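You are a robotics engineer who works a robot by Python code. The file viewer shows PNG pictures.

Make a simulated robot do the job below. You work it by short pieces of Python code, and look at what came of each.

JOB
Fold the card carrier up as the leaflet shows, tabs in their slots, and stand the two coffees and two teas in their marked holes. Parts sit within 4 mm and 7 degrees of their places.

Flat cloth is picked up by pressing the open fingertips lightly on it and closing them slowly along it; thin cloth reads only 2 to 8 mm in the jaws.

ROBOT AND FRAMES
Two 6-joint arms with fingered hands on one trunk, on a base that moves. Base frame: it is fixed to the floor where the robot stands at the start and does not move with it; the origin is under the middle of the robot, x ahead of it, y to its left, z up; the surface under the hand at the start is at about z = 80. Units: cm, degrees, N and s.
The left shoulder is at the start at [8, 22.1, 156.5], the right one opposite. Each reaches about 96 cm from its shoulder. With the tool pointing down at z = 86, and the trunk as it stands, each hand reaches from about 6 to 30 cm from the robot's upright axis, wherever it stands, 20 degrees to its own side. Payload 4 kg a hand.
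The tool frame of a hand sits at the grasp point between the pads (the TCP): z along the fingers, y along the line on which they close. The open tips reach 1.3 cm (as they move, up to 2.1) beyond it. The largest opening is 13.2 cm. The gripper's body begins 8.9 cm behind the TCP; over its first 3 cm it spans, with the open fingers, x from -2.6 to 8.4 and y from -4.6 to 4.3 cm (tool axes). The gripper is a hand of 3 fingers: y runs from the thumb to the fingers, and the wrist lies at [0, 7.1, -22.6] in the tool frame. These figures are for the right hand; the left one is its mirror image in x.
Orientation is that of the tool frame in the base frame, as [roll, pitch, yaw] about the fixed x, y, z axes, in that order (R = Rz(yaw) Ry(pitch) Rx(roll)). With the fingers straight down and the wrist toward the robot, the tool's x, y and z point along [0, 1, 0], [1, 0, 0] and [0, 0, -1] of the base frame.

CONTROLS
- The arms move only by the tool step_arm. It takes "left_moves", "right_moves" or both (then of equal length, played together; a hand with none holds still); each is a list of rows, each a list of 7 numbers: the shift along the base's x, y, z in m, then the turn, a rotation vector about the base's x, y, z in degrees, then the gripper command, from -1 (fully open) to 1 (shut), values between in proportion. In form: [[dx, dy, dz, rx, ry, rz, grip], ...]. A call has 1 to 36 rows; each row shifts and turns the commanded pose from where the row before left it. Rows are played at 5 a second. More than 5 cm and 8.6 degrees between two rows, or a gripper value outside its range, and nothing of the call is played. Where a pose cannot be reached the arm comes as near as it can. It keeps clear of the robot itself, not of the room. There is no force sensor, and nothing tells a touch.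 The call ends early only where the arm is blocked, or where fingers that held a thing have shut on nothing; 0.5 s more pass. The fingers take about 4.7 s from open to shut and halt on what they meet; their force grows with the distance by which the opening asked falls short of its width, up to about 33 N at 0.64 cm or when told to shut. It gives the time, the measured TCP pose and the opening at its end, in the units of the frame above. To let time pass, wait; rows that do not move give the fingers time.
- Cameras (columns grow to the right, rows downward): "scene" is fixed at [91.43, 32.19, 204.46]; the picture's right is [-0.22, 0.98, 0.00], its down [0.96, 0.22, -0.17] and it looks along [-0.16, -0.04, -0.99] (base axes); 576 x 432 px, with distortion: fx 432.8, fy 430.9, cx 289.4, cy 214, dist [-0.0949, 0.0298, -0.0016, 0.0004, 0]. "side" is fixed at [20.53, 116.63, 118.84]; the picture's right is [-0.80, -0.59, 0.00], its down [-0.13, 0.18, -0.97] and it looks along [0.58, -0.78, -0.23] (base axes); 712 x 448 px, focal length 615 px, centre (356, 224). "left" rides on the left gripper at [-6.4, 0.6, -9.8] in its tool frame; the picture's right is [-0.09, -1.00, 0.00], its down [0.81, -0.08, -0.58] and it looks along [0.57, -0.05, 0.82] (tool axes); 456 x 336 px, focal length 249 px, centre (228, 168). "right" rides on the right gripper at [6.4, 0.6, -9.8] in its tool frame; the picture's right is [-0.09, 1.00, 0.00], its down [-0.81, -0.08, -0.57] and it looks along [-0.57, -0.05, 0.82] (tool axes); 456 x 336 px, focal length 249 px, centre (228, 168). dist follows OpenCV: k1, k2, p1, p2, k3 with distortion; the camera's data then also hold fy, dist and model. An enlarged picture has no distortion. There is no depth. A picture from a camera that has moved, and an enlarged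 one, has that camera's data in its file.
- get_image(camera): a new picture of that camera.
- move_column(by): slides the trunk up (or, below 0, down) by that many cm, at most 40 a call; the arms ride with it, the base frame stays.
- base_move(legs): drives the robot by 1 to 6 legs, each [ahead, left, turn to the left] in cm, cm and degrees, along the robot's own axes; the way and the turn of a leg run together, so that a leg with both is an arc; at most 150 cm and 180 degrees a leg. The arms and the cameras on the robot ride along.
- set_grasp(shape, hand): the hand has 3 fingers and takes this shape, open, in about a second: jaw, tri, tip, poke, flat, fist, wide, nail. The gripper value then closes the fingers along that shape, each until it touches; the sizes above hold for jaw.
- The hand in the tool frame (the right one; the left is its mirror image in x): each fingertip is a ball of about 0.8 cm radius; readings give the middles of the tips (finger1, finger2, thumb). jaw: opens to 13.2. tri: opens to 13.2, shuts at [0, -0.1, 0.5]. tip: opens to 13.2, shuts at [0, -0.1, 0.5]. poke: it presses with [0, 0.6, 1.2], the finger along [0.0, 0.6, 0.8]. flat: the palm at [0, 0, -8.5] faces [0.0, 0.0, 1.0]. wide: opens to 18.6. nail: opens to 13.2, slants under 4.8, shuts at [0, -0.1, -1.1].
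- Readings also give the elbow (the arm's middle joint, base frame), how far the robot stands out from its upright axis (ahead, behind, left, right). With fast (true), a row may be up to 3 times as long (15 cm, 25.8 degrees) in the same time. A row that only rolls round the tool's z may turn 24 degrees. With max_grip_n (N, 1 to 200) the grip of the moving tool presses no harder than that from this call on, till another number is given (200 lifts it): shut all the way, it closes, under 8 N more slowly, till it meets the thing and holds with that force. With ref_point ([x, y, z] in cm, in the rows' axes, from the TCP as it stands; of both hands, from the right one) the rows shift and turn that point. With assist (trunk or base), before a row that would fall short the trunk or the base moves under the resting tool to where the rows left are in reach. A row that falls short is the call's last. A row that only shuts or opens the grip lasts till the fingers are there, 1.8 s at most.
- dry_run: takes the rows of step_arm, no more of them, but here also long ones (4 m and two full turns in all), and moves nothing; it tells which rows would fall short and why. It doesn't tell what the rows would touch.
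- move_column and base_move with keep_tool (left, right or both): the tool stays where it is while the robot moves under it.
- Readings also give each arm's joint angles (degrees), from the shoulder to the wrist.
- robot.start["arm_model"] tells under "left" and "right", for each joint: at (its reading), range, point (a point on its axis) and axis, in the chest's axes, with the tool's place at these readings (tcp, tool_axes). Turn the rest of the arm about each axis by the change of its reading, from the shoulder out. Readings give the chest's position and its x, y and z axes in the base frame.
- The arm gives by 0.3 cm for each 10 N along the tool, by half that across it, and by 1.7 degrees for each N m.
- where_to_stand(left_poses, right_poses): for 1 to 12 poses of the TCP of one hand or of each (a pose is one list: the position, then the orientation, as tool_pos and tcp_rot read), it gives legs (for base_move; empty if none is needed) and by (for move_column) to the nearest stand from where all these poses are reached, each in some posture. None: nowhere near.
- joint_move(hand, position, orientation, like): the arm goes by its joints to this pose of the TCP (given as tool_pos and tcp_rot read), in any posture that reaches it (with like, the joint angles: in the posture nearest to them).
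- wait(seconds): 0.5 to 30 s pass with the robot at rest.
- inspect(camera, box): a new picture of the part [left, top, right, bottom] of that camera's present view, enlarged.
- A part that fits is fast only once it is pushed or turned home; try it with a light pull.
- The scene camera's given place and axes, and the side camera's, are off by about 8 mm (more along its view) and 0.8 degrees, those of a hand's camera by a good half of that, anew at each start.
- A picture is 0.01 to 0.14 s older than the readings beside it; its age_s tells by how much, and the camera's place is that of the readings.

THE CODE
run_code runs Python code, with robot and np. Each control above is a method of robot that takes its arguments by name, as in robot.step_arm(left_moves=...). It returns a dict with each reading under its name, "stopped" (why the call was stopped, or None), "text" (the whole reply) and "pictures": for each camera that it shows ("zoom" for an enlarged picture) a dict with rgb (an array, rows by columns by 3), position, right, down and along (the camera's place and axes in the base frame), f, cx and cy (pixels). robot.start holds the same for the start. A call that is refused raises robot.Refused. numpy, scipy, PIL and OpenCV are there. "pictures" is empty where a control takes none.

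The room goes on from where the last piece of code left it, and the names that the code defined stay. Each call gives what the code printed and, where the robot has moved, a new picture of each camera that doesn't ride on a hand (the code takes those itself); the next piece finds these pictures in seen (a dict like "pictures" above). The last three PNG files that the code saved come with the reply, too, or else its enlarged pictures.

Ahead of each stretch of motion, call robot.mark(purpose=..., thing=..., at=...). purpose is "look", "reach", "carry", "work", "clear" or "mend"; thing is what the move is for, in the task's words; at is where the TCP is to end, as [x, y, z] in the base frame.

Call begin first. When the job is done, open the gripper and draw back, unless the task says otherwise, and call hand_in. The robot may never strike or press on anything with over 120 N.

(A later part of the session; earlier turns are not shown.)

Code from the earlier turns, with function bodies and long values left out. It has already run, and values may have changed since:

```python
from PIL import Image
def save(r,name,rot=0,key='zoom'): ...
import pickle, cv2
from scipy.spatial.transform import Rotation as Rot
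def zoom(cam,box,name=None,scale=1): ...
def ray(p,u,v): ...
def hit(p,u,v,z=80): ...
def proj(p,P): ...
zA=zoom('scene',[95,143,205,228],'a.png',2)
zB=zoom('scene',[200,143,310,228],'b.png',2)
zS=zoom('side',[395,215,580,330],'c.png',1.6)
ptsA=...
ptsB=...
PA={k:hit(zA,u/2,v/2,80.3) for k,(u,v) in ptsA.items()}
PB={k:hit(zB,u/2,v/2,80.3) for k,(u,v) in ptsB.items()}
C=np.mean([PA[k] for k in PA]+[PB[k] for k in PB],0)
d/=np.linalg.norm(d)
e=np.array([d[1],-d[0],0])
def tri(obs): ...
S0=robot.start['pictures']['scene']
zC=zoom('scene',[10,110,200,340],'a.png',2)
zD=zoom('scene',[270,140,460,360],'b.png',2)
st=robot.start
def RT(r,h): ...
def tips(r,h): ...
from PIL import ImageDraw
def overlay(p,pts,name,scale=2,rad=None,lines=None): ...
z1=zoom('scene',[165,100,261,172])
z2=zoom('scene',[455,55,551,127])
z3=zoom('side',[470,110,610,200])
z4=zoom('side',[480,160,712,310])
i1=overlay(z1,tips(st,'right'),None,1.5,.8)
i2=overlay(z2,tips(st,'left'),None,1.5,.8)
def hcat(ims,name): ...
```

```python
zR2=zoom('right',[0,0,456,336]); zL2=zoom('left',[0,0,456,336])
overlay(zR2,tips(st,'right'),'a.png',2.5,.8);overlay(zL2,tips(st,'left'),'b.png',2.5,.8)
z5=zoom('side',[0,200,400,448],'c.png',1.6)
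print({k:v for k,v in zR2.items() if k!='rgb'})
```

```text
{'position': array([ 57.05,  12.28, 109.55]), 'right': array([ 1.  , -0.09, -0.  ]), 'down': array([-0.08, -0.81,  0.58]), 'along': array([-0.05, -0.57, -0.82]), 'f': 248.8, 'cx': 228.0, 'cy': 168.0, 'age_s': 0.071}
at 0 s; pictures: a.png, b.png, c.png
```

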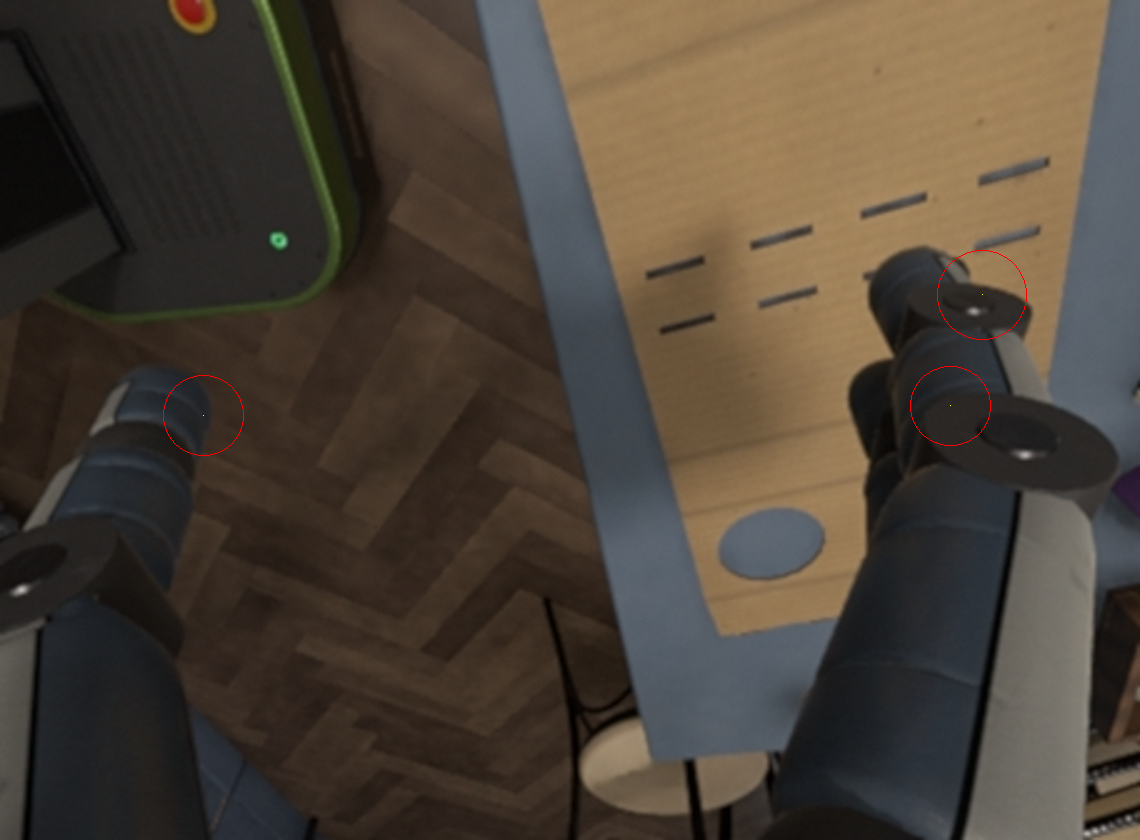

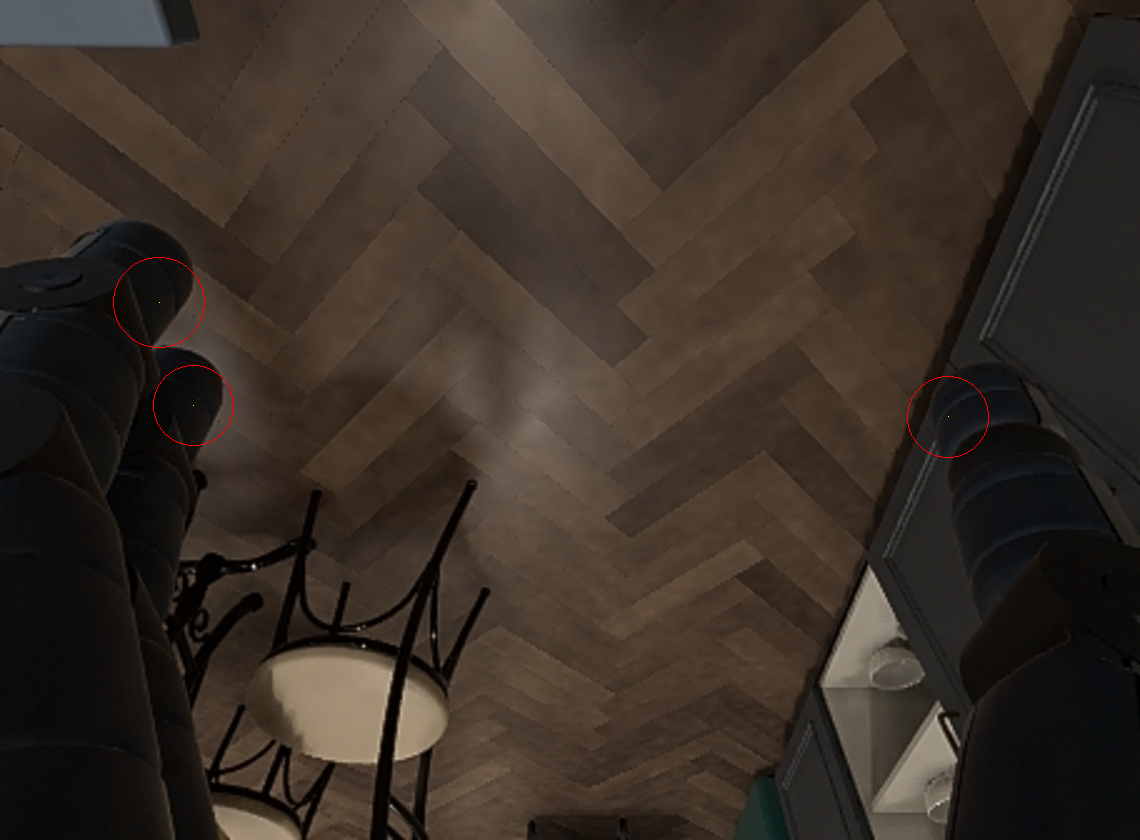

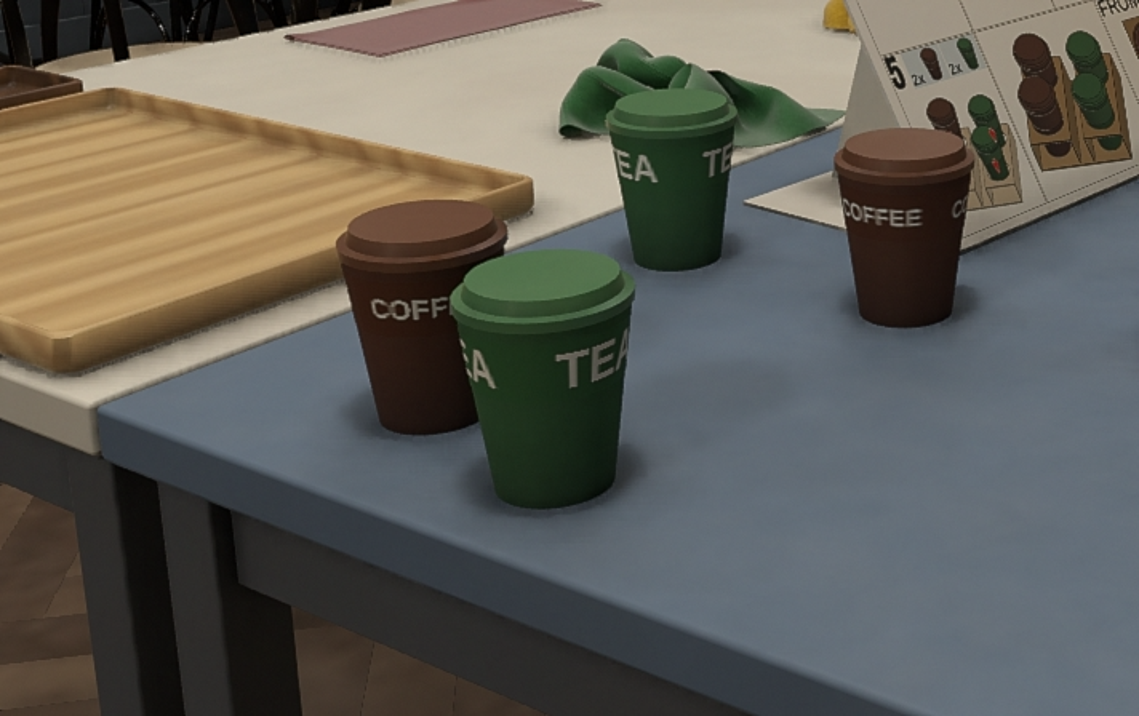

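```python
from scipy.optimize import least_squares
CAMS=['scene','side','left','right']
CAL={c:np.zeros(6) for c in CAMS}
def fix(p,cam,c=None):
    c=CAL[cam] if c is None else c
    q=dict(p); R=np.stack([p['right'],p['down'],p['along']],1).astype(float)
    q['position']=np.array(p['position'])+R@c[:3]
    R2=R@Rot.from_rotvec(c[3:],degrees=True).as_matrix()
    q['right'],q['down'],q['along']=R2.T
    return q
OBS=[]  # cam,pic,u,v,key or xyz,sigma px
def add(cam,p,sc,dct,sig):
    for k,(u,v) in dct.items(): OBS.append((cam,p,u/sc,v/sc,k,sig/sc))
def addk(cam,p,sc,P,uv,sig):
    OBS.append((cam,p,uv[0]/sc,uv[1]/sc,np.array(P),sig/sc))
tl,tr=tips(st,'left'),tips(st,'right')
addk('scene',z1,1.5,tr[0],(487,470),6);addk('scene',z1,1.5,tr[1],(409,452),6)
addk('scene',z2,1.5,tl[0],(293,457),6);addk('scene',z2,1.5,tl[1],(370,474),6)
for P,uv in zip(tr,[(372,534),(408,522),(990,596)]): addk('side',z3,1.5,P,uv,6)
addk('side',z4,1.5,tl[1],(178,583),8);addk('side',z4,1.5,tl[0],(232,547),8)
for P,uv in zip(tr,[(920,296),(893,403),(163,410)]): addk('right',zR2,2.5,P,uv,6)
for P,uv in zip(tl,[(138,274),(177,393),(982,410)]): addk('left',zL2,2.5,P,uv,6)
add('scene',zA,2,{'cA'+k:ptsA[k] for k in ['endN','endF','h1','h2','s1','s4']},2)
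add('scene',zB,2,{'cB'+k:ptsB[k] for k in ['endN','endF','h1','s1','s4']},2)
add('scene',zA,2,{'cAs2':(1058,351),'cAs3':(1048,524)},2);add('scene',zB,2,{'cBs2':(91,348),'cBs3':(82,524)},2)
add('right',zR2,2.5,{'cBs1':(675,268),'cBs2':(781,238),'cBs3':(894,206),'cBs4':(1013,172),'cAs1':(687,324),'cAs2':(788,297),'cAs4':(1007,238),'cAh1':(771,543),'cAendN':(723,636),'tNR':(654,759)},2)
add('left',zL2,2.5,{'tNL':(168,46)},3)
add('side',z5,1.6,{'k_tea2':(543,273),'k_cof2':(422,219),'k_tea1':(672,101),'k_cof1':(903,143)},2)
add('side',z4,1.5,{'tNR':(613,294)},3)
add('scene',zD,2,{'tNL':(901,114),'k_cof1':(427,483),'k_tea2':(827,558),'k_cof2':(778,720),'k_tea1':(394,754)},2)
add('scene',zC,2,{'tNR':(258,45)},2)
add('side',zS,1.6,{'cAendN':(1044,140),'cAendF':(526,85),'cBendN':(783,652),'cBendF':(41,530),'cAs4':(413,260),'cAs3':(560,279),'cBs4':(389,285),'cBs3':(538,304),'cAh2':(595,147),'cBh1':(668,512)},2)
def BA():
    global PTS,ZC,ZK
    keys=sorted({o[4] for o in OBS if isinstance(o[4],str)})
    x0=np.concatenate([np.concatenate([CAL[c] for c in CAMS]),[80.3,90]]+[next(hit(o[1],o[2],o[3],80)[:2] for o in OBS if isinstance(o[4],str) and o[4]==k) for k in keys])
    def pt(x,k):
        i=keys.index(k); z={'c':x[24],'t':x[24]-0.3,'k':x[25]}[k[0]]
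        return np.array([x[26+2*i],x[27+2*i],z])
    def res(x):
        out=[]
        for cam,p,u,v,k,s in OBS:
            i=CAMS.index(cam); q=fix(p,cam,x[6*i:6*i+6]); P=pt(x,k) if isinstance(k,str) else k
            out+=list((proj(q,P)[0]-[u,v])/s)
        for i,c in enumerate(CAMS):
            sg=np.array([.7,.7,1.2,.7,.7,.7])*(1 if i<2 else .55)
            out+=list(x[6*i:6*i+6]/sg)
        return np.array(out)
    s=least_squares(res,x0); cov=np.linalg.inv(s.jac.T@s.jac)
    for i,c in enumerate(CAMS): CAL[c]=s.x[6*i:6*i+6]; print(c,CAL[c],np.sqrt(np.diag(cov))[6*i:6*i+6])
    ZC,ZK=s.x[24:26]; print('card top',ZC,np.sqrt(cov[24,24]),'cup top',ZK,'rms',np.sqrt(np.mean(s.fun**2)),np.abs(s.fun).max())
    PTS={k:pt(s.x,k) for k in keys}
    return s
s=BA()
for k in PTS: print(k,PTS[k])
PA={k:hit(fix(zA,'scene'),u/2,v/2,ZC) for k,(u,v) in ptsA.items()}
PB={k:hit(fix(zB,'scene'),u/2,v/2,ZC) for k,(u,v) in ptsB.items()}
C=np.mean([PA[k] for k in PA]+[PB[k] for k in PB],0)
d=np.mean([PB[k]-PA[k] for k in PA],0); d/=np.linalg.norm(d)
e=np.array([d[1],-d[0],0]);print(C,d,e,np.degrees(np.arctan2(e[1],e[0])))
for k in PA: print(k,np.array([(PA[k]-C)@e,(PA[k]-C)@d]),np.array([(PB[k]-C)@e,(PB[k]-C)@d]))
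td=PTS['tNL']-PTS['tNR'];td/=np.linalg.norm(td);te=np.array([td[1],-td[0],0]);print(np.degrees(np.arctan2(te[1],te[0])),(C-PTS['tNR'])@te)
```

```text
scene [-0.04  0.42  0.06 -0.68 -0.3  -0.14] [0.5  0.47 0.25 0.23 0.23 0.09]
side [-0.33  0.1   0.04 -0.7   0.09 -0.32] [0.15 0.11 0.27 0.07 0.08 0.13]
left [-0.18  0.16  0.79 -0.32  0.07 -0.35] [0.11 0.09 0.1  0.32 0.32 0.28]
right [ 0.92 -0.01 -0.32 -0.41  0.1   0.17] [0.1  0.08 0.1  0.18 0.22 0.18]
card top 80.20399972029816 0.10239266537714561 cup top 90.48837856597689 rms 0.41903415782627956 2.4003226468480636
cAendF [ 86.15 -26.    80.2 ]
cAendN [ 65.89 -30.3   80.2 ]
cAh1 [ 68.78 -20.47  80.2 ]
cAh2 [ 79.56 -18.23  80.2 ]
cAs1 [62.81 -3.13 80.2 ]
cAs2 [67.95 -2.08 80.2 ]
cAs3 [73.05 -1.03 80.2 ]
cAs4 [78.15  0.05 80.2 ]
cBendF [74.43 30.37 80.2 ]
cBendN [54.14 26.15 80.2 ]
cBh1 [60.74 18.3  80.2 ]
cBs1 [62.16  0.04 80.2 ]
cBs2 [67.27  1.07 80.2 ]
cBs3 [72.39  2.13 80.2 ]
cBs4 [77.48  3.19 80.2 ]
k_cof1 [84.97 40.6  90.49]
k_cof2 [95.05 66.5  90.49]
k_tea1 [102.91  42.2   90.49]
k_tea2 [83.88 67.87 90.49]
tNL [48.67 70.76 79.9 ]
tNR [ 60.3 -50.3  79.9]
[70.15  0.05 80.2 ] [-0.2   0.98 -0.  ] [0.98 0.2  0.  ] 11.725129953301991
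endN [-10.36 -28.85] [-10.38  28.79]
endF [ 10.36 -28.76] [10.35 28.8 ]
c3N [-10.76 -24.3 ] [-10.72  24.25]
c3F [ 10.77 -24.35] [10.75 24.3 ]
c2N [-10.75 -15.23] [-10.73  15.24]
c2F [ 10.77 -15.26] [10.76 15.3 ]
c1N [-10.74 -10.6 ] [-10.73  10.6 ]
c1F [ 10.76 -10.51] [10.74 10.67]
h1 [ -5.52 -19.83] [-5.5  19.79]
h2 [  5.51 -19.8 ] [ 5.51 19.78]
s1 [-7.83 -1.63] [-7.83  1.61]
s4 [ 7.82 -1.63] [7.82 1.59]
tab1 [ -7.83 -29.13] [-7.82 29.13]
tab4 [  7.8 -29.1] [ 7.8 29.1]
5.4845945641945235 14.615888684203519
at 0 s; pictures: none, as the robot has not moved
```

```python
AM=st['arm_model']; IDX=[0,1,3,4,5,6]
def fk(h,q,full=False):
    m=AM[h];R=np.eye(3);t=np.zeros(3);pts=[];axs=[]
    for i in range(7):
        ax=np.array(m['axis'][i]);p=np.array(m['point'][i])
        pts.append(R@p+t);axs.append(R@ax)
        if i==2: continue
        Ri=Rot.from_rotvec(ax/np.linalg.norm(ax)*np.radians(q[i]-m['at'][i])).as_matrix()
        t=R@(p-Ri@p)+t;R=R@Ri
    out=(R@np.array(m['tool_axes']).T,R@np.array(m['tcp'])+t)
    return out+(np.array(pts),np.array(axs)) if full else out
def chest(r): return np.array(r['chest axes']).T,np.array(r['chest position'])
def ik(h,R,t,q0,ch,it=40):
    Rc,tc=ch;R=Rc.T@R;t=Rc.T@(t-tc);q=np.array(q0,float)
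    for _ in range(it):
        Rq,tq,P,A=fk(h,q,True)
        er=np.concatenate([(t-tq)/30,Rot.from_matrix(R@Rq.T).as_rotvec()])
        if np.linalg.norm(er)<1e-3: return q,True
        J=np.array([np.concatenate([np.cross(A[i],tq-P[i])/30,A[i]]) for i in IDX]).T
        dq=J.T@np.linalg.solve(J@J.T+1e-4*np.eye(6),er); dq*=min(1,0.4/np.abs(dq).max())
        q[IDX]+=np.degrees(dq)
    return q,False
def margin(h,q):
    rg=np.array(AM[h]['range']);return min(min(q[i]-rg[i,0],rg[i,1]-q[i]) for i in IDX)
def allik(h,R,t,ch):
    sols=[]
    for a in (-120,0,120):
      for b in (-60,60):
        q,ok=ik(h,R,t,[10,30,0,70,a,b,0],ch,80)
        q=(q+180)%360-180
        if ok and q[3]>0 and abs(q[0])<110 and not any(np.abs(q-s).max()<2 for s in sols): sols.append(q)
    return sols
ch=chest(st)
for h in ('left','right'):
    R,t=fk(h,st[h+'_joint angles']);print(ch[0]@t+ch[1],st[h+'_tool_pos'])
UP=np.array([0,0,1.]); SG={'left':1,'right':-1}
B1,W1,W2,W3=10.6,4.66,9.04,4.5
def chain(a1,a2,a3,g):
    p=np.array([B1,0.]);out=[p];th=0
    for a,L in ((a1,W1),(a2,W2),(a3,g)):
        th+=np.radians(a);p=p+L*np.array([np.cos(th),np.sin(th)]);out.append(p)
    return np.array(out),th
def foldpose(h,a1,a2,a3,Cc,ee,g=2.0,a=-9.4):
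    dd=np.cross(UP,ee)*SG[h];P,th=chain(a1,a2,a3,g)
    t=Cc+ee*a+dd*P[-1,0]+UP*P[-1,1]
    n=-np.sin(th)*dd+np.cos(th)*UP
    return np.stack([np.cross(-n,ee),-n,ee],1),t
C1=C-te*8.4
seq=[(0,0,a) for a in range(0,90,15)]+[(0,a,90) for a in range(0,90,15)]+[(a,90,90) for a in range(0,91,15)]
for bx in (0,-10,-20,-30):
  for dz in (-10,-20,-30,-40):
    c2=(ch[0],ch[1]+[bx,0,dz]);line=''
    for h in ('left','right'):
        best=[]
        for q in allik(h,*foldpose(h,0,90,90,C1,te),c2):
            ms=[]
            for sq in (seq[12:],seq[12::-1]):
                qq=q
                for a in sq:
                    qq,ok=ik(h,*foldpose(h,*a,C1,te),qq,c2);ms.append((margin(h,qq) if ok else -999,abs(qq[5])))
            best.append(tuple(np.min(ms,0).round()))
        line+=f' {h} {[(int(a),int(b)) for a,b in best]}'
    print(bx,dz,line)
```

```text
[ 29.9   71.97 103.23] [30.19, 72.3, 103.09]
[56.23  5.55 99.82] [56.6, 5.83, 99.7]
0 -10  left [(-999, 15), (-999, 15)] right [(-999, 25), (-999, 25)]
0 -20  left [(-19, 29), (-199, 29)] right [(2, 40), (-178, 40)]
0 -30  left [(-20, 42), (-200, 42)] right [(4, 57), (-176, 57)]
0 -40  left [(-21, 46), (-201, 46)] right [(6, 49), (-172, 49)]
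-10 -10  left [(-999, 19), (-999, 19)] right [(-999, 25), (-999, 25)]
-10 -20  left [(-20, 33), (-200, 33)] right [(-999, 43), (-999, 43)]
-10 -30  left [(-20, 43), (-200, 43)] right [(0, 59), (-180, 59)]
-10 -40  left [(-21, 41), (-201, 41)] right [(4, 46), (-176, 46)]
-20 -10  left [(-999, 18), (-999, 18)] right [(-999, 22), (-999, 22)]
-20 -20  left [(-999, 33), (-999, 33)] right [(-999, 40), (-999, 40)]
-20 -30  left [(-20, 41), (-200, 41)] right [(-3, 57), (-183, 57)]
-20 -40  left [(-22, 39), (-202, 39)] right [(0, 48), (-180, 48)]
-30 -10  left [] right []
-30 -20  left [(-999, 29), (-999, 29)] right [(-999, 33), (-999, 33)]
-30 -30  left [(-999, 39), (-999, 39)] right [(-999, 50), (-999, 50)]
-30 -40  left [(-21, 40), (-201, 40)] right [(-4, 59), (-184, 59)]
at 0 s; pictures: none, as the robot has not moved
```

```python
def foldpose(h,a1,a2,a3,Cc,ee,g=2.0,a=-9.4,psi=0,phi=0,flip=False):
    dd=np.cross(UP,ee)*SG[h];P,th=chain(a1,a2,a3,g)
    t=Cc+ee*a+dd*P[-1,0]+UP*P[-1,1]
    n=-np.sin(th)*dd+np.cos(th)*UP; u=np.cos(th)*dd+np.sin(th)*UP
    z=np.cos(np.radians(psi))*ee+np.sin(np.radians(psi))*u
    y=n if flip else -n
    R=np.stack([np.cross(y,z),y,z],1)@Rot.from_euler('x',phi,degrees=True).as_matrix()
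    return R,t
def standch(bx,by,yaw,dz):
    Rz=Rot.from_euler('z',yaw,degrees=True).as_matrix();return (Rz@ch[0],ch[1]+[bx,by,dz])
def runseq(h,c2,**kw):
    best=None
    for q in allik(h,*foldpose(h,0,90,90,C1,te,**kw),c2):
        Q={};m=999
        for ids in (range(12,len(seq)),range(12,-1,-1)):
            qq=q
            for i in ids:
                qq,ok=ik(h,*foldpose(h,*seq[i],C1,te,**kw),qq,c2);Q[i]=qq;m=min(m,margin(h,qq) if ok else -999)
        if best is None or m>best[0]: best=(m,np.array([Q[i] for i in range(len(seq))]))
    return best
for stand in [(0,-6,5.5,-30),(0,-6,5.5,-40),(-10,-7,5.5,-40),(-15,-7,5.5,-55),(-25,-8,5.5,-65)]:
    for psi in (-15,0,15):
        b=[runseq(h,standch(*stand),psi=psi) for h in SG]
        print(stand,psi,[round(x[0]) for x in b if x])
print(runseq('left',standch(0,-6,5.5,-35))[1].round())
print(runseq('right',standch(0,-6,5.5,-35))[1].round())
```

```text
(0, -6, 5.5, -30) -15 [14, 15]
(0, -6, 5.5, -30) 0 [-8, -5]
(0, -6, 5.5, -30) 15 [-33, -31]
(0, -6, 5.5, -40) -15 [4, 3]
(0, -6, 5.5, -40) 0 [-6, -3]
(0, -6, 5.5, -40) 15 [-37, -34]
(-10, -7, 5.5, -40) -15 [14, 16]
(-10, -7, 5.5, -40) 0 [-9, -7]
(-10, -7, 5.5, -40) 15 [-36, -34]
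(-15, -7, 5.5, -55) -15 [10, 10]
(-15, -7, 5.5, -55) 0 [-4, 3]
(-15, -7, 5.5, -55) 15 [-53, -49]
(-25, -8, 5.5, -65) -15 [9, 9]
(-25, -8, 5.5, -65) 0 [8, 11]
(-25, -8, 5.5, -65) 15 [-75, -72]
[[  9. -21.   0.  97. 171. -55.  11.]
 [ 14. -21.   0.  99. 156. -56.  12.]
 [ 17. -21.   0. 101. 141. -58.  11.]
 [ 20. -21.   0. 103. 127. -60.  10.]
 [ 22. -21.   0. 106. 114. -61.   7.]
 [ 22. -22.   0. 110. 102. -62.   5.]
 [ 21. -22.   0. 113.  89. -62.   2.]
 [ 19. -23.   0. 121.  74. -60.   3.]
 [ 14. -23.   0. 127.  58. -59.   6.]
 [  7. -23.   0. 132.  39. -59.  10.]
 [ -3. -23.   0. 136.  19. -60.  16.]
 [-13. -21.   0. 136.  -1. -64.  20.]
 [-23. -19.   0. 135. -19. -70.  22.]
 [-32. -15.   0. 132. -34. -77.  20.]
 [-39. -12.   0. 128. -47. -84.  16.]
 [-44.  -9.   0. 122. -59. -88.  11.]
 [-48.  -7.   0. 115. -70. -91.   5.]
 [-51.  -5.   0. 107. -81. -92.  -0.]
 [-52.  -4.   0.  99. -90. -92.  -5.]]
[[ 12. -21.   0.  97. 168. -55.  15.]
 [ 17. -21.   0.  98. 153. -57.  15.]
 [ 20. -20.   0. 100. 139. -60.  14.]
 [ 23. -20.   0. 103. 126. -62.  12.]
 [ 24. -21.   0. 106. 114. -64.   9.]
 [ 25. -21.   0. 109. 101. -64.   5.]
 [ 24. -21.   0. 113.  89. -64.   2.]
 [ 22. -22.   0. 120.  75. -63.   3.]
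 [ 17. -23.   0. 127.  59. -62.   5.]
 [ 10. -23.   0. 132.  42. -61.   8.]
 [  0. -23.   0. 136.  22. -61.  13.]
 [-10. -21.   0. 137.   2. -64.  17.]
 [-20. -19.   0. 135. -17. -69.  20.]
 [-30. -16.   0. 133. -33. -76.  18.]
 [-37. -13.   0. 129. -46. -82.  15.]
 [-43. -10.   0. 123. -59. -87.  10.]
 [-47.  -8.   0. 116. -70. -89.   5.]
 [-49.  -6.   0. 108. -80. -90.  -0.]
 [-51.  -5.   0. 100. -90. -91.  -5.]]
at 0 s; pictures: none, as the robot has not moved
```

```python
def jpts(r,h):
    Rc,tc=chest(r);R,t,P,A=fk(h,r[h+'_joint angles'],True);return P@Rc.T+tc,A@Rc.T
ims=[]
for h,box in (('right',[130,0,290,170]),('left',[420,0,576,120])):
    p=fix(zoom('scene',box),'scene');P,A=jpts(st,h)
    ims.append(overlay(p,P[[3,5]],None,1.5,5,lines=[P[1:],[P[5]-A[5]*10,P[5]+A[5]*10]]))
hcat(ims,'a.png')
p=fix(zoom('side',[440,0,712,200]),'side');P,A=jpts(st,'right');P2,A2=jpts(st,'left')
overlay(p,np.array([P[5],P2[5]]),'b.png',1.5,5,lines=[P[1:],P2[1:]])
p=zoom('scene',[292,160,312,200],'c.png',1.5)
```

```text
at 0 s; pictures: a.png, b.png, c.png
```

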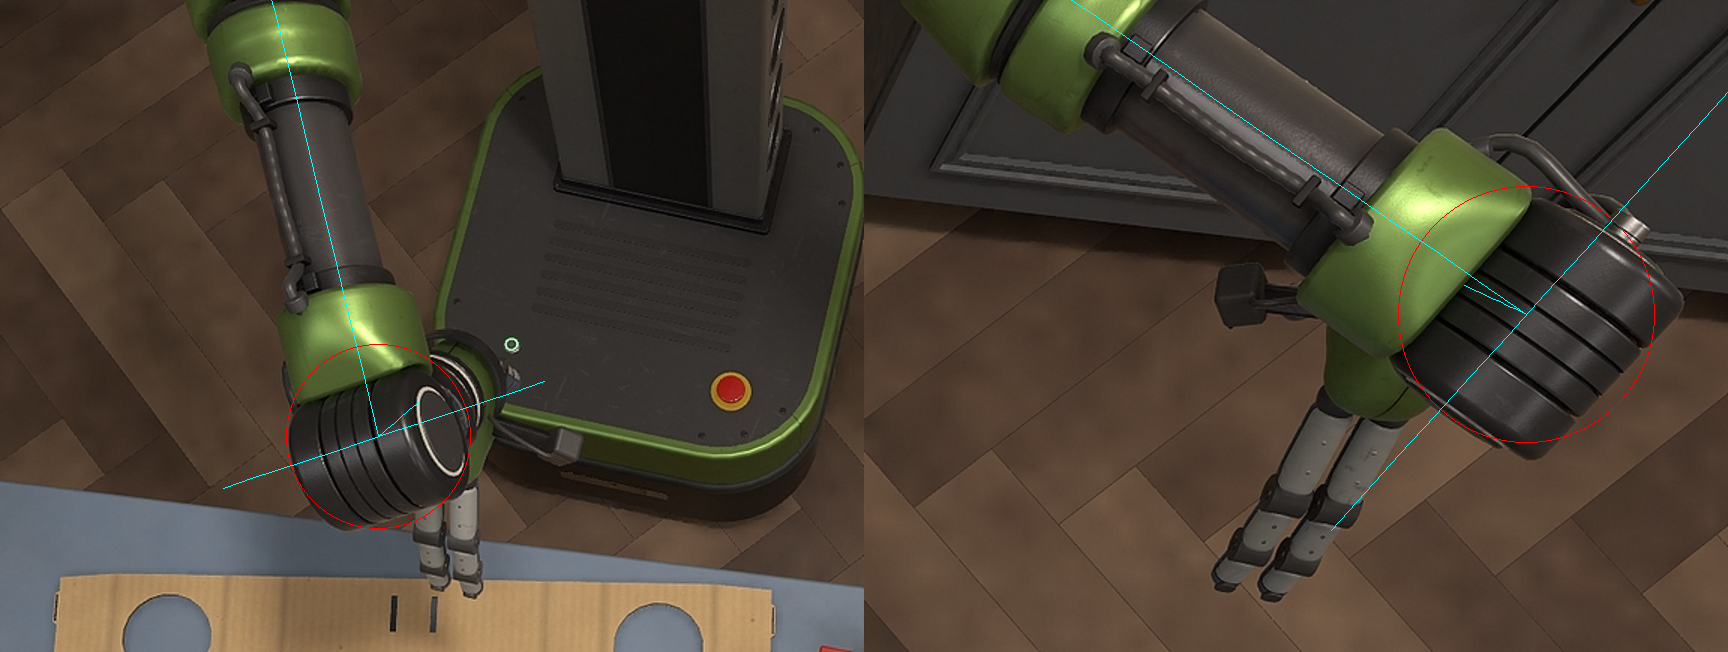

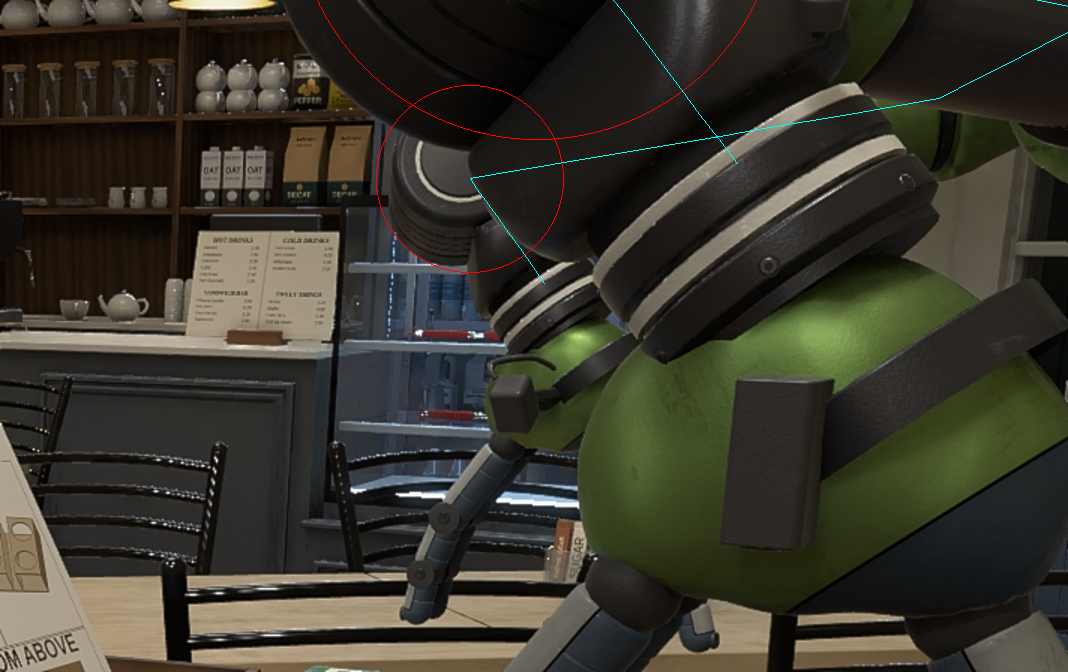

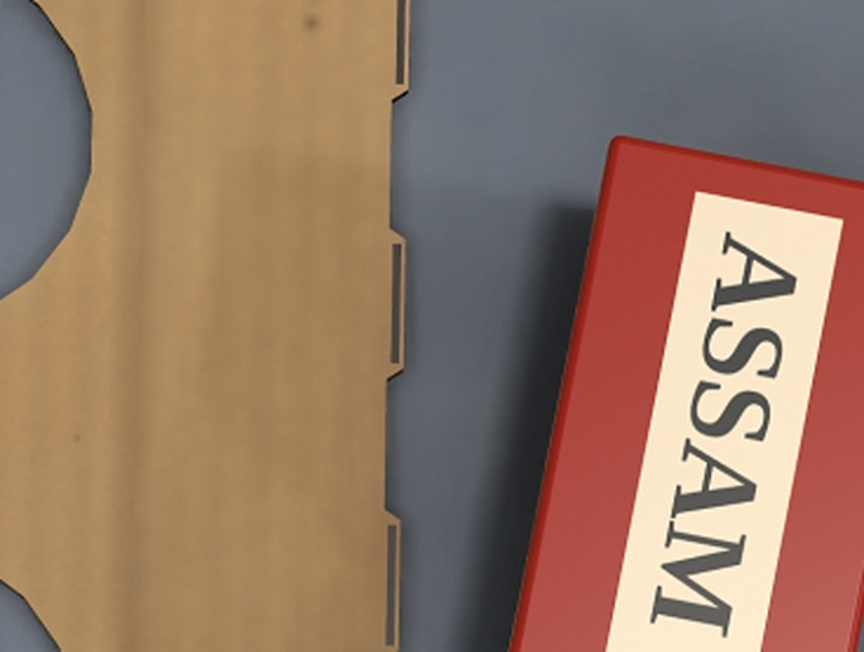

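```python
from scipy.spatial.transform import Slerp
cur=st; CMD={h:RT(st,h) for h in SG}; GR={h:-1. for h in SG}
def gw(w): return float(np.clip(1-2*w/13.2,-1,1))
def ease(n,k=0.25):
    v=np.minimum(1,np.minimum(np.arange(1,n+1),np.arange(n,0,-1))/max(1,k*n));return np.cumsum(v)/v.sum()
def lin(A,B,n,k=.25):
    sl=Slerp([0,1],Rot.from_matrix([A[0],B[0]]))
    return [(sl(min(1,s)).as_matrix(),A[1]+(B[1]-A[1])*s) for s in ease(n,k)]
def resample(P,vt=3.5,vr=7.,k=.2,n=None):
    ts=np.array([p[1] for p in P]);Rs=Rot.from_matrix([p[0] for p in P])
    ds=np.maximum(np.linalg.norm(np.diff(ts,axis=0),axis=1)/vt,np.degrees((Rs[1:]*Rs[:-1].inv()).magnitude())/vr)+1e-6
    S=np.r_[0,np.cumsum(ds)]
    if n is None: n=max(2,int(np.ceil(S[-1]/(1-k))))
    u=np.minimum(ease(n,k)*S[-1],S[-1]);sl=Slerp(S,Rs)
    return [(sl(x).as_matrix(),np.array([np.interp(x,S,ts[:,i]) for i in range(3)])) for x in u]
def jdense(h,A,qa,B,qb,c2):
    def f(q):
        R,t=fk(h,q);return c2[0]@R,c2[0]@t+c2[1]
    qa=np.array(qa);Fa,Fb=f(qa),f(qb);out=[]
    ra=Rot.from_matrix(A[0]@Fa[0].T).as_rotvec();rb=Rot.from_matrix(B[0]@Fb[0].T).as_rotvec()
    for s in np.linspace(0,1,60):
        R,t=f(qa+(qb-qa)*s);out.append((Rot.from_rotvec(ra*(1-s)+rb*s).as_matrix()@R,t+(A[1]-Fa[1])*(1-s)+(B[1]-Fb[1])*s))
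    return out
def rows(A,P,g):
    g=np.broadcast_to(g,(len(P),));out=[]
    for B,gg in zip(P,g):
        out.append([float(x) for x in np.r_[(B[1]-A[1])/100,Rot.from_matrix(B[0]@A[0].T).as_rotvec(degrees=True),gg]]);A=B
    return out
def check(h,P,q=None,c2=None,verbose=False):
    q=np.array(cur[h+'_joint angles']) if q is None else q;c2=c2 or chest(cur);m=[];Q=[]
    for B in P:
        q,ok=ik(h,*B,q,c2);m.append(margin(h,q) if ok else -999);Q.append(q)
        if verbose: print(B[1].round(1),q.round(),round(m[-1]))
    return min(m),np.array(Q)
def report(r):
    for h in SG:
        R,t=RT(r,h);print(h,t,'err',t-CMD[h][1],Rot.from_matrix(R@CMD[h][0].T).as_rotvec(degrees=True),'w',r[h+'_gripper_width'],np.round(r[h+'_joint angles']))
    print('stopped',r['stopped'],'clock',r['clock'],'chest',r['chest position'])
def go(left=None,right=None,gl=None,gr=None,dry=False,**kw):
    global cur
    a={};G={'left':gl,'right':gr};PP={'left':left,'right':right}
    for h in SG:
        if PP[h] is not None: a[h+'_moves']=rows(CMD[h],PP[h],GR[h] if G[h] is None else G[h])
    if dry:
        r=robot.dry_run(**a);print(r['text']);return r
    r=robot.step_arm(**a,**kw);cur=r
    for h in SG:
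        if PP[h] is not None: CMD[h]=PP[h][-1];GR[h]=a[h+'_moves'][-1][6]
    report(r);return r
def sync(r=None,hands=SG):
    global cur
    if r is not None: cur=r
    for h in hands: CMD[h]=RT(cur,h)
def frame(z,y):
    z=np.array(z,float);z/=np.linalg.norm(z);y=np.array(y,float);y=y-z*(y@z);y/=np.linalg.norm(y);return np.stack([np.cross(y,z),y,z],1)
for dz in (-20,-24,-28,-32):
  for psi in (0,5):
    c2=standch(0,0,0,dz)
    for h in SG:
        Q=runseq(h,c2,psi=psi,g=1.8)[1];print(dz,psi,h,Q[:4,4].round(),Q[:,3].min().round(),Q[:,3].max().round(),Q[-1].round())
def wrist(P): return P[1]+P[0]@[0,7.1,-22.6]
for psi in (0,5,10):
  for a2 in (90,85):
    H=foldpose('left',0,a2,90,C1,te,g=1.8,psi=0)
    print(psi,a2,[round(np.linalg.norm(wrist(foldpose('right',a,90,90,C1,te,g=1.8,psi=psi))-wrist(H)),1) for a in range(0,91,15)])
    H=foldpose('right',0,a2,90,C1,te,g=1.8,psi=psi)
    print(psi,a2,[round(np.linalg.norm(wrist(foldpose('left',a,90,90,C1,te,g=1.8,psi=0))-wrist(H)),1) for a in range(0,91,15)])
```

```text
-20 0 left [184. 170. 157. 144.] 59.0 114.0 [-54.   7.   0.  60. -86. -99.  23.]
-20 0 right [163. 151. 139. 128.] 50.0 112.0 [-48.  -4.   0.  73. -93. -83.  21.]
-20 5 left [192. 178. 165. 152.] 59.0 113.0 [-54.   5.   0.  66. -83. -98.  16.]
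-20 5 right [170. 157. 145. 133.] 51.0 113.0 [-48.  -5.   0.  78. -89. -82.  13.]
-24 0 left [184. 170. 156. 142.] 72.0 121.0 [-54.   4.   0.  72. -88. -99.  15.]
-24 0 right [162. 150. 138. 127.] 65.0 119.0 [-48.  -6.   0.  83. -92. -83.  13.]
-24 5 left [192. 178. 164. 150.] 72.0 120.0 [-54.   3.   0.  76. -84. -99.   8.]
-24 5 right [169. 157. 144. 133.] 66.0 119.0 [-48.  -7.   0.  87. -87. -82.   6.]
-28 0 left [184. 169. 155. 140.] 81.0 127.0 [ -54.    2.    0.   81.  -89. -100.    7.]
-28 0 right [161. 149. 137. 126.] 77.0 125.0 [-48.  -8.   0.  92. -91. -83.   7.]
-28 5 left [193. 178. 163. 149.] 83.0 127.0 [ -54.    1.    0.   85.  -86. -100.    1.]
-28 5 right [169. 156. 143. 131.] 77.0 126.0 [-48.  -9.   0.  95. -87. -82.  -1.]
-32 0 left [184. 169. 153. 138.] 89.0 133.0 [ -54.    1.    0.   89.  -90. -100.    0.]
-32 0 right [160. 147. 135. 124.] 87.0 131.0 [-48.  -9.   0.  99. -90. -82.  -0.]
-32 5 left [194. 178. 162. 146.] 92.0 133.0 [ -54.    1.    0.   92.  -87. -100.   -6.]
-32 5 right [168. 154. 142. 130.] 87.0 131.0 [-48.  -9.   0. 103. -86. -83.  -7.]
0 90 [np.float64(26.9), np.float64(22.6), np.float64(18.5), np.float64(14.9), np.float64(12.8), np.float64(13.0), np.float64(15.5)]
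0 90 [np.float64(26.9), np.float64(22.6), np.float64(18.5), np.float64(14.9), np.float64(12.8), np.float64(13.0), np.float64(15.5)]
0 85 [np.float64(28.3), np.float64(24.1), np.float64(19.9), np.float64(16.3), np.float64(14.1), np.float64(14.1), np.float64(16.3)]
0 85 [np.float64(28.3), np.float64(24.1), np.float64(19.9), np.float64(16.3), np.float64(14.1), np.float64(14.1), np.float64(16.3)]
5 90 [np.float64(28.9), np.float64(24.6), np.float64(20.2), np.float64(16.1), np.float64(13.1), np.float64(12.2), np.float64(13.8)]
5 90 [np.float64(28.9), np.float64(24.6), np.float64(20.4), np.float64(16.9), np.float64(14.6), np.float64(14.5), np.float64(16.6)]
5 85 [np.float64(30.3), np.float64(26.0), np.float64(21.6), np.float64(17.5), np.float64(14.5), np.float64(13.4), np.float64(14.7)]
5 85 [np.float64(30.3), np.float64(26.0), np.float64(21.9), np.float64(18.2), np.float64(15.9), np.float64(15.5), np.float64(17.4)]
10 90 [np.float64(30.8), np.float64(26.5), np.float64(21.9), np.float64(17.4), np.float64(13.7), np.float64(11.6), np.float64(12.3)]
10 90 [np.float64(30.8), np.float64(26.6), np.float64(22.4), np.float64(18.8), np.float64(16.4), np.float64(16.0), np.float64(17.8)]
10 85 [np.float64(32.3), np.float64(27.9), np.float64(23.3), np.float64(18.9), np.float64(15.1), np.float64(12.9), np.float64(13.3)]
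10 85 [np.float64(32.2), np.float64(28.0), np.float64(23.8), np.float64(20.1), np.float64(17.7), np.float64(17.1), np.float64(18.6)]
at 0 s; pictures: none, as the robot has not moved
```

```python
DZ=-25; ZT=79.95; ZTOP=ZT+0.3
tilt=np.radians(30)
Rd=frame(np.sin(tilt)*e-np.cos(tilt)*UP,-d)
ft=np.array([[1.2,7.4,.5],[-1.2,7.4,.5],[0,-7.5,.4]])
w=ft@Rd.T;print(w)
ang=np.arctan2(w[2,2]-w[1,2],14.9)
Rd=Rot.from_rotvec(-e*ang).as_matrix()@Rd; w=ft@Rd.T;print(w)
td_=C+e*-3.0; td_[2]=ZTOP+0.8-w[1:,2].mean()
DRAG0=(Rd,td_)
C1=C-te*8.4; C1[2]=ZT+0.15
def shift(P,v): return (P[0],P[1]+np.array(v,float))
Rabove=shift(DRAG0,[0,0,-DZ+2.5])
Lpre=shift(foldpose('left',0,0,30,C1,te,g=1.8),-te*6+[0,0,-DZ-0.9])
c0=chest(cur)
qR=[q for q in allik('right',*Rabove,c0)];qL=[q for q in allik('left',*Lpre,c0)]
print(qR,qL)
qR=[q for q in qR if q[5]<0][0];qL=[q for q in qL if q[5]<0][0]
PL=resample(jdense('left',CMD['left'],cur['left_joint angles'],Lpre,qL,c0),vt=4,vr=8)
PR=lin(CMD['right'],Rabove,len(PL))
print(len(PL));check('left',PL,verbose=True);check('right',PR,verbose=True)
go(PL,PR,gl=gw(3.5),dry=True);
```

```text
[[ 2.77 -6.98  0.17]
 [ 0.73 -7.41 -1.03]
 [-1.33  7.38 -0.35]]
[[ 2.76 -6.97  0.51]
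 [ 0.74 -7.44 -0.69]
 [-1.32  7.36 -0.69]]
[array([-14.99,  21.6 ,   0.  ,  85.11,  36.94, -78.43,  83.29]), array([ -15.  ,   21.6 ,    0.  ,   85.12, -143.07,   78.44,  -96.69])] [array([ 12.11, -25.9 ,   0.  ,  82.52, 154.71, -72.66, -11.57]), array([ 12.11, -25.93,   0.  ,  82.57, -25.29,  72.63, 168.43])]
34
[ 30.6  72.  102.8] [  60.   33.    0.   61.  -36. -112.  -68.] 3
[ 31.3  71.4 102.3] [  59.   33.    0.   61.  -34. -112.  -68.] 3
[ 32.4  70.4 101.5] [  59.   32.    0.   61.  -32. -111.  -67.] 4
[ 33.9  69.1 100.5] [  58.   31.    0.   61.  -29. -110.  -66.] 5
[35.7 67.3 99.4] [  57.   30.    0.   62.  -25. -110.  -65.] 5
[37.9 65.1 98.1] [  56.   28.    0.   63.  -20. -108.  -63.] 7
[40.2 62.3 96.9] [  54.   26.    0.   63.  -14. -107.  -62.] 8
[42.5 59.5 96. ] [  53.   24.    0.   64.   -8. -106.  -60.] 9
[44.7 56.4 95.2] [  51.   23.    0.   65.   -2. -105.  -58.] 10
[46.7 53.2 94.8] [  50.   21.    0.   65.    4. -104.  -57.] 11
[48.5 50.  94.5] [  48.   19.    0.   66.   11. -102.  -55.] 13
[50.2 46.6 94.6] [  46.   17.    0.   67.   17. -101.  -53.] 14
[51.8 43.1 94.9] [  45.   14.    0.   68.   25. -100.  -51.] 15
[53.  39.6 95.5] [ 43.  12.   0.  69.  32. -98. -48.] 17
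[54.1 36.2 96.4] [ 41.   9.   0.  70.  40. -96. -46.] 19
[54.8 33.  97.5] [ 39.   7.   0.  71.  48. -95. -44.] 20
[55.2 30.3 98.7] [ 37.   5.   0.  72.  56. -93. -41.] 22
[ 55.3  28.  100. ] [ 35.   2.   0.  72.  63. -92. -39.] 23
[ 55.2  26.1 101.3] [ 33.  -0.   0.  73.  71. -90. -37.] 25
[ 54.9  24.5 102.5] [ 31.  -2.   0.  74.  78. -89. -35.] 26
[ 54.4  23.3 103.6] [ 29.  -5.   0.  75.  86. -87. -32.] 28
[ 53.8  22.4 104.6] [ 28.  -7.   0.  76.  93. -86. -30.] 29
[ 53.   21.8 105.4] [ 26.  -9.   0.  77. 100. -84. -28.] 31
[ 52.2  21.5 106. ] [ 24. -11.   0.  77. 107. -83. -26.] 32
[ 51.2  21.4 106.5] [ 22. -13.   0.  78. 114. -81. -24.] 34
[ 50.2  21.4 106.7] [ 21. -15.   0.  79. 121. -80. -22.] 35
[ 49.1  21.7 106.8] [ 19. -17.   0.  80. 127. -78. -20.] 37
[ 48.   22.  106.6] [ 17. -20.   0.  80. 134. -77. -18.] 30
[ 46.9  22.4 106.4] [ 16. -21.   0.  81. 140. -76. -16.] 24
[ 46.   22.7 106. ] [ 15. -23.   0.  81. 145. -75. -14.] 19
[ 45.2  23.  105.7] [ 14. -24.   0.  82. 149. -74. -13.] 15
[ 44.6  23.3 105.4] [ 13. -25.   0.  82. 152. -73. -12.] 12
[ 44.2  23.4 105.2] [ 12. -26.   0.  82. 154. -73. -12.] 10
[ 44.   23.5 105.1] [ 12. -26.   0.  83. 155. -73. -12.] 9
[56.6  5.8 99.7] [ -27.   46.    0.   32.   19. -114.   29.] 1
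[56.7  5.7 99.8] [ -26.   46.    0.   33.   19. -114.   29.] 1
[ 56.9   5.7 100. ] [ -26.   45.    0.   35.   20. -114.   30.] 1
[ 57.1   5.5 100.1] [ -26.   44.    0.   37.   20. -114.   31.] 1
[ 57.3   5.4 100.3] [ -25.   43.    0.   39.   21. -115.   33.] 0
[ 57.6   5.2 100.6] [ -25.   42.    0.   42.   23. -115.   35.] 0
[ 57.9   5.  100.9] [ -24.   41.    0.   44.   24. -115.   37.] 0
[ 58.3   4.8 101.2] [ -23.   40.    0.   47.   26. -114.   39.] 1
[ 58.7   4.6 101.6] [ -23.   38.    0.   50.   27. -114.   41.] 1
[ 59.1   4.3 101.9] [ -22.   37.    0.   53.   28. -113.   43.] 2
[ 59.5   4.1 102.3] [ -21.   36.    0.   55.   30. -112.   46.] 3
[ 59.9   3.8 102.7] [ -21.   35.    0.   57.   31. -111.   48.] 4
[ 60.3   3.6 103. ] [ -20.   34.    0.   60.   32. -110.   50.] 5
[ 60.7   3.4 103.4] [ -20.   33.    0.   62.   33. -109.   52.] 6
[ 61.1   3.1 103.7] [ -19.   32.    0.   64.   34. -108.   54.] 7
[ 61.5   2.9 104.1] [ -19.   31.    0.   66.   35. -106.   56.] 9
[ 61.9   2.6 104.5] [ -18.   30.    0.   68.   36. -105.   58.] 10
[ 62.3   2.4 104.8] [ -18.   30.    0.   69.   37. -103.   60.] 12
[ 62.7   2.2 105.2] [ -17.   29.    0.   71.   37. -101.   62.] 14
[ 63.1   1.9 105.6] [ -17.   28.    0.   73.   38. -100.   64.] 15
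[ 63.5   1.7 105.9] [-16.  27.   0.  74.  38. -98.  66.] 17
[ 63.9   1.4 106.3] [-16.  27.   0.  76.  38. -96.  68.] 19
[ 64.3   1.2 106.6] [-16.  26.   0.  77.  39. -94.  70.] 21
[ 64.7   0.9 107. ] [-16.  25.   0.  78.  39. -92.  71.] 23
[ 65.1   0.7 107.4] [-15.  25.   0.  80.  39. -90.  73.] 25
[ 65.5   0.5 107.7] [-15.  24.   0.  81.  39. -88.  75.] 27
[ 65.9   0.2 108.1] [-15.  23.   0.  82.  38. -86.  77.] 29
[ 66.2   0.  108.4] [-15.  23.   0.  83.  38. -84.  78.] 31
[ 66.5  -0.1 108.6] [-15.  22.   0.  84.  38. -82.  80.] 33
[ 66.7  -0.3 108.8] [-15.  22.   0.  84.  38. -81.  81.] 34
[ 66.9  -0.4 109. ] [-15.  22.   0.  84.  37. -80.  82.] 35
[ 67.1  -0.5 109.1] [-15.  22.   0.  85.  37. -79.  83.] 36
[ 67.2  -0.5 109.2] [-15.  22.   0.  85.  37. -79.  83.] 36
[ 67.2  -0.6 109.2] [-15.  22.   0.  85.  37. -78.  83.] 37
every row is in reach
left fingertips at the last pose, as now bent (base frame): [[43.9, 28.1, 99.5], [44.1, 26.0, 98.2], [44.7, 19.6, 111.7]]
right fingertips at the last pose, as now bent (base frame): [[69.6, -7.7, 109.9], [67.6, -8.2, 108.7], [65.6, 6.7, 108.7]]
at 0 s; pictures: scene, side
```

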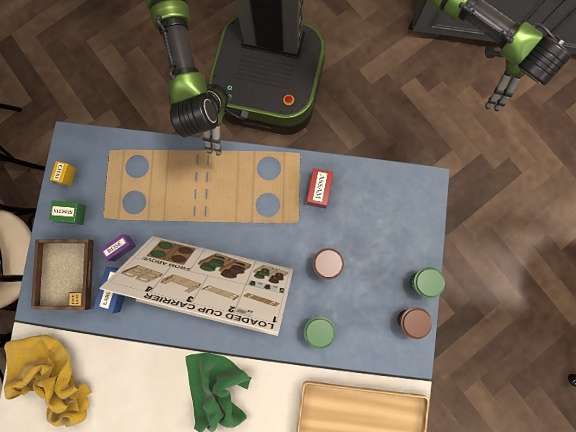

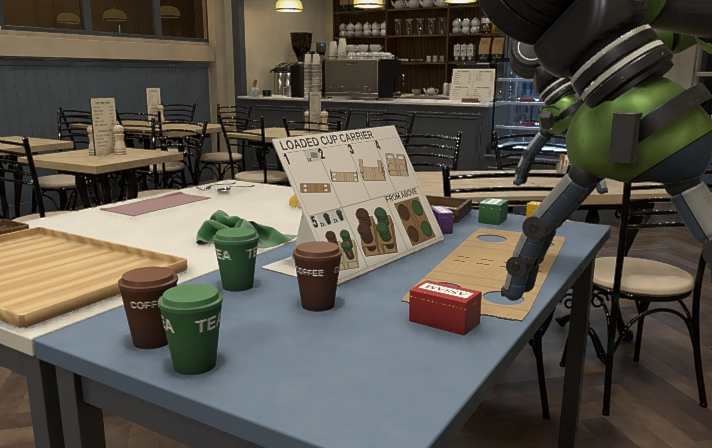

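```python
L0=lin(CMD['left'],Lpre,len(PL),k=.2)
PL2=[(a[0],b[1]+(a[1]-b[1])*[0.45,0.3,0.15]) for a,b in zip(PL,L0)]
m,Q=check('left',PL2);print(m,np.abs(np.diff(Q,axis=0)).max(0))
r=go(PL2,PR,gl=gw(3.2),dry=True)
if m>0 and 'every row' in r['text']:
    robot.mark(purpose='reach',thing='card carrier',at=[float(x) for x in DRAG0[1]])
    r=go(PL2,PR,gl=gw(3.2)); print(r['left_fingertips'],r['right_fingertips']); r1=r
    print(r['pictures'].keys())
    for c in ('scene','side'): print(proj(fix(st['pictures'][c],c),np.r_[tips(r,'left'),tips(r,'right')]))
```

```text
-2.471701766901134 [5.24 2.57 0.   2.77 7.64 4.89 3.98]
left hand would fall short: row 7, 8, 9, 10, 11, 12, 13, 14, 15, 16, 17, 18, 19, 20, 21, 22, 23, 24, 25, 26, 27, 28, 29, 30, 31, 32 (row 7: joint 5 at its end (1 is at the shoulder); short by 1.1 cm and 2.0 degrees; another posture of the arm reaches the last pose; with assist the robot looks for a place from which the rows are in reach)
left fingertips at the last pose, as now bent (base frame): [[43.9, 28.1, 99.5], [44.1, 26.0, 98.3], [44.6, 19.6, 111.8]]
right fingertips at the last pose, as now bent (base frame): [[69.6, -7.7, 109.9], [67.6, -8.2, 108.7], [65.6, 6.7, 108.7]]
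at 0 s; pictures: scene, side
```

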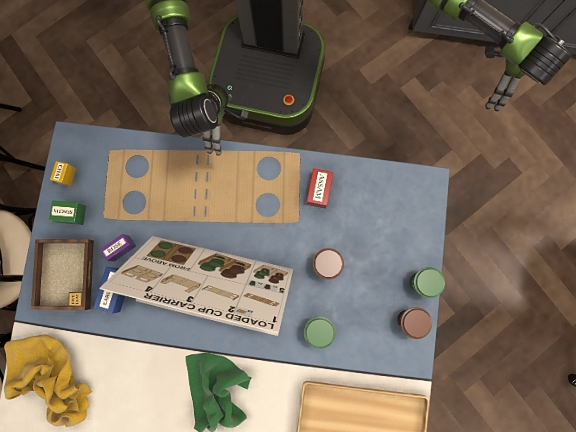

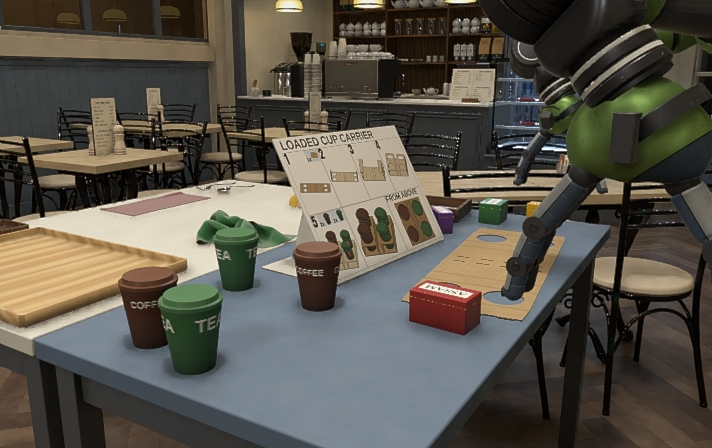

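```python
robot.mark(purpose='reach',thing='card carrier',at=[float(x) for x in DRAG0[1]])
r=go(PL,PR,gl=gw(3.2)); print(r['left_fingertips'],r['right_fingertips']); r1=r
def zat(cam,P,w,name=None,scale=1.5):
    base=st['pictures'][cam];u,v=proj(fix(base,cam),np.array(P))[0];H,W=base['rgb'].shape[:2];hh=w*H/W
    u=min(max(u,w/2),W-w/2);v=min(max(v,hh/2),H-hh/2)
    return zoom(cam,[int(u-w/2),int(v-hh/2),int(u+w/2),int(v+hh/2)],name,scale)
z6=zat('side',RT(r,'left')[1]-te*4,170);z7=zat('scene',RT(r,'left')[1]-te*3,96)
z8=zat('side',RT(r,'right')[1],120);z9=zat('scene',RT(r,'right')[1],96)
hcat([overlay(fix(z6,'side'),tips(r,'left'),None,1.4,.8),overlay(fix(z7,'scene'),tips(r,'left'),None,1.4,.8)],'a.png')
hcat([overlay(fix(z8,'side'),tips(r,'right'),None,1.4,.8),overlay(fix(z9,'scene'),tips(r,'right'),None,1.4,.8)],'b.png')
hl1=robot.get_image(camera='left')['pictures']['left'];hr1=robot.get_image(camera='right')['pictures']['right']
allp=np.array(list(PTS.values()))
hcat([overlay(fix(hl1,'left'),np.r_[tips(r,'left'),allp],None,2,.8),overlay(fix(hr1,'right'),np.r_[tips(r,'right'),allp],None,2,.8)],'c.png')
```

```text
left [ 44.    23.32 105.16] err [ 0.02 -0.19  0.06] [-0.22  0.15  0.02] w 3.25 [ 11. -26.   0.  83. 155. -72. -12.]
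right [ 66.92  -0.75 109.36] err [-0.29 -0.19  0.12] [-0.29 -0.1  -0.22] w 13.19 [-15.  21.   0.  86.  37. -79.  84.]
stopped None clock 8.2 chest [0.23, 0.1, 156.37]
[[-1.25, 2.42, 0.52], [1.2, 2.37, 0.48], [0.03, -2.52, 0.42]] [[1.16, 7.4, 0.57], [-1.23, 7.42, 0.53], [0.06, -7.54, 0.42]]
at 8 s; pictures: scene, side, a.png, b.png, c.png
```

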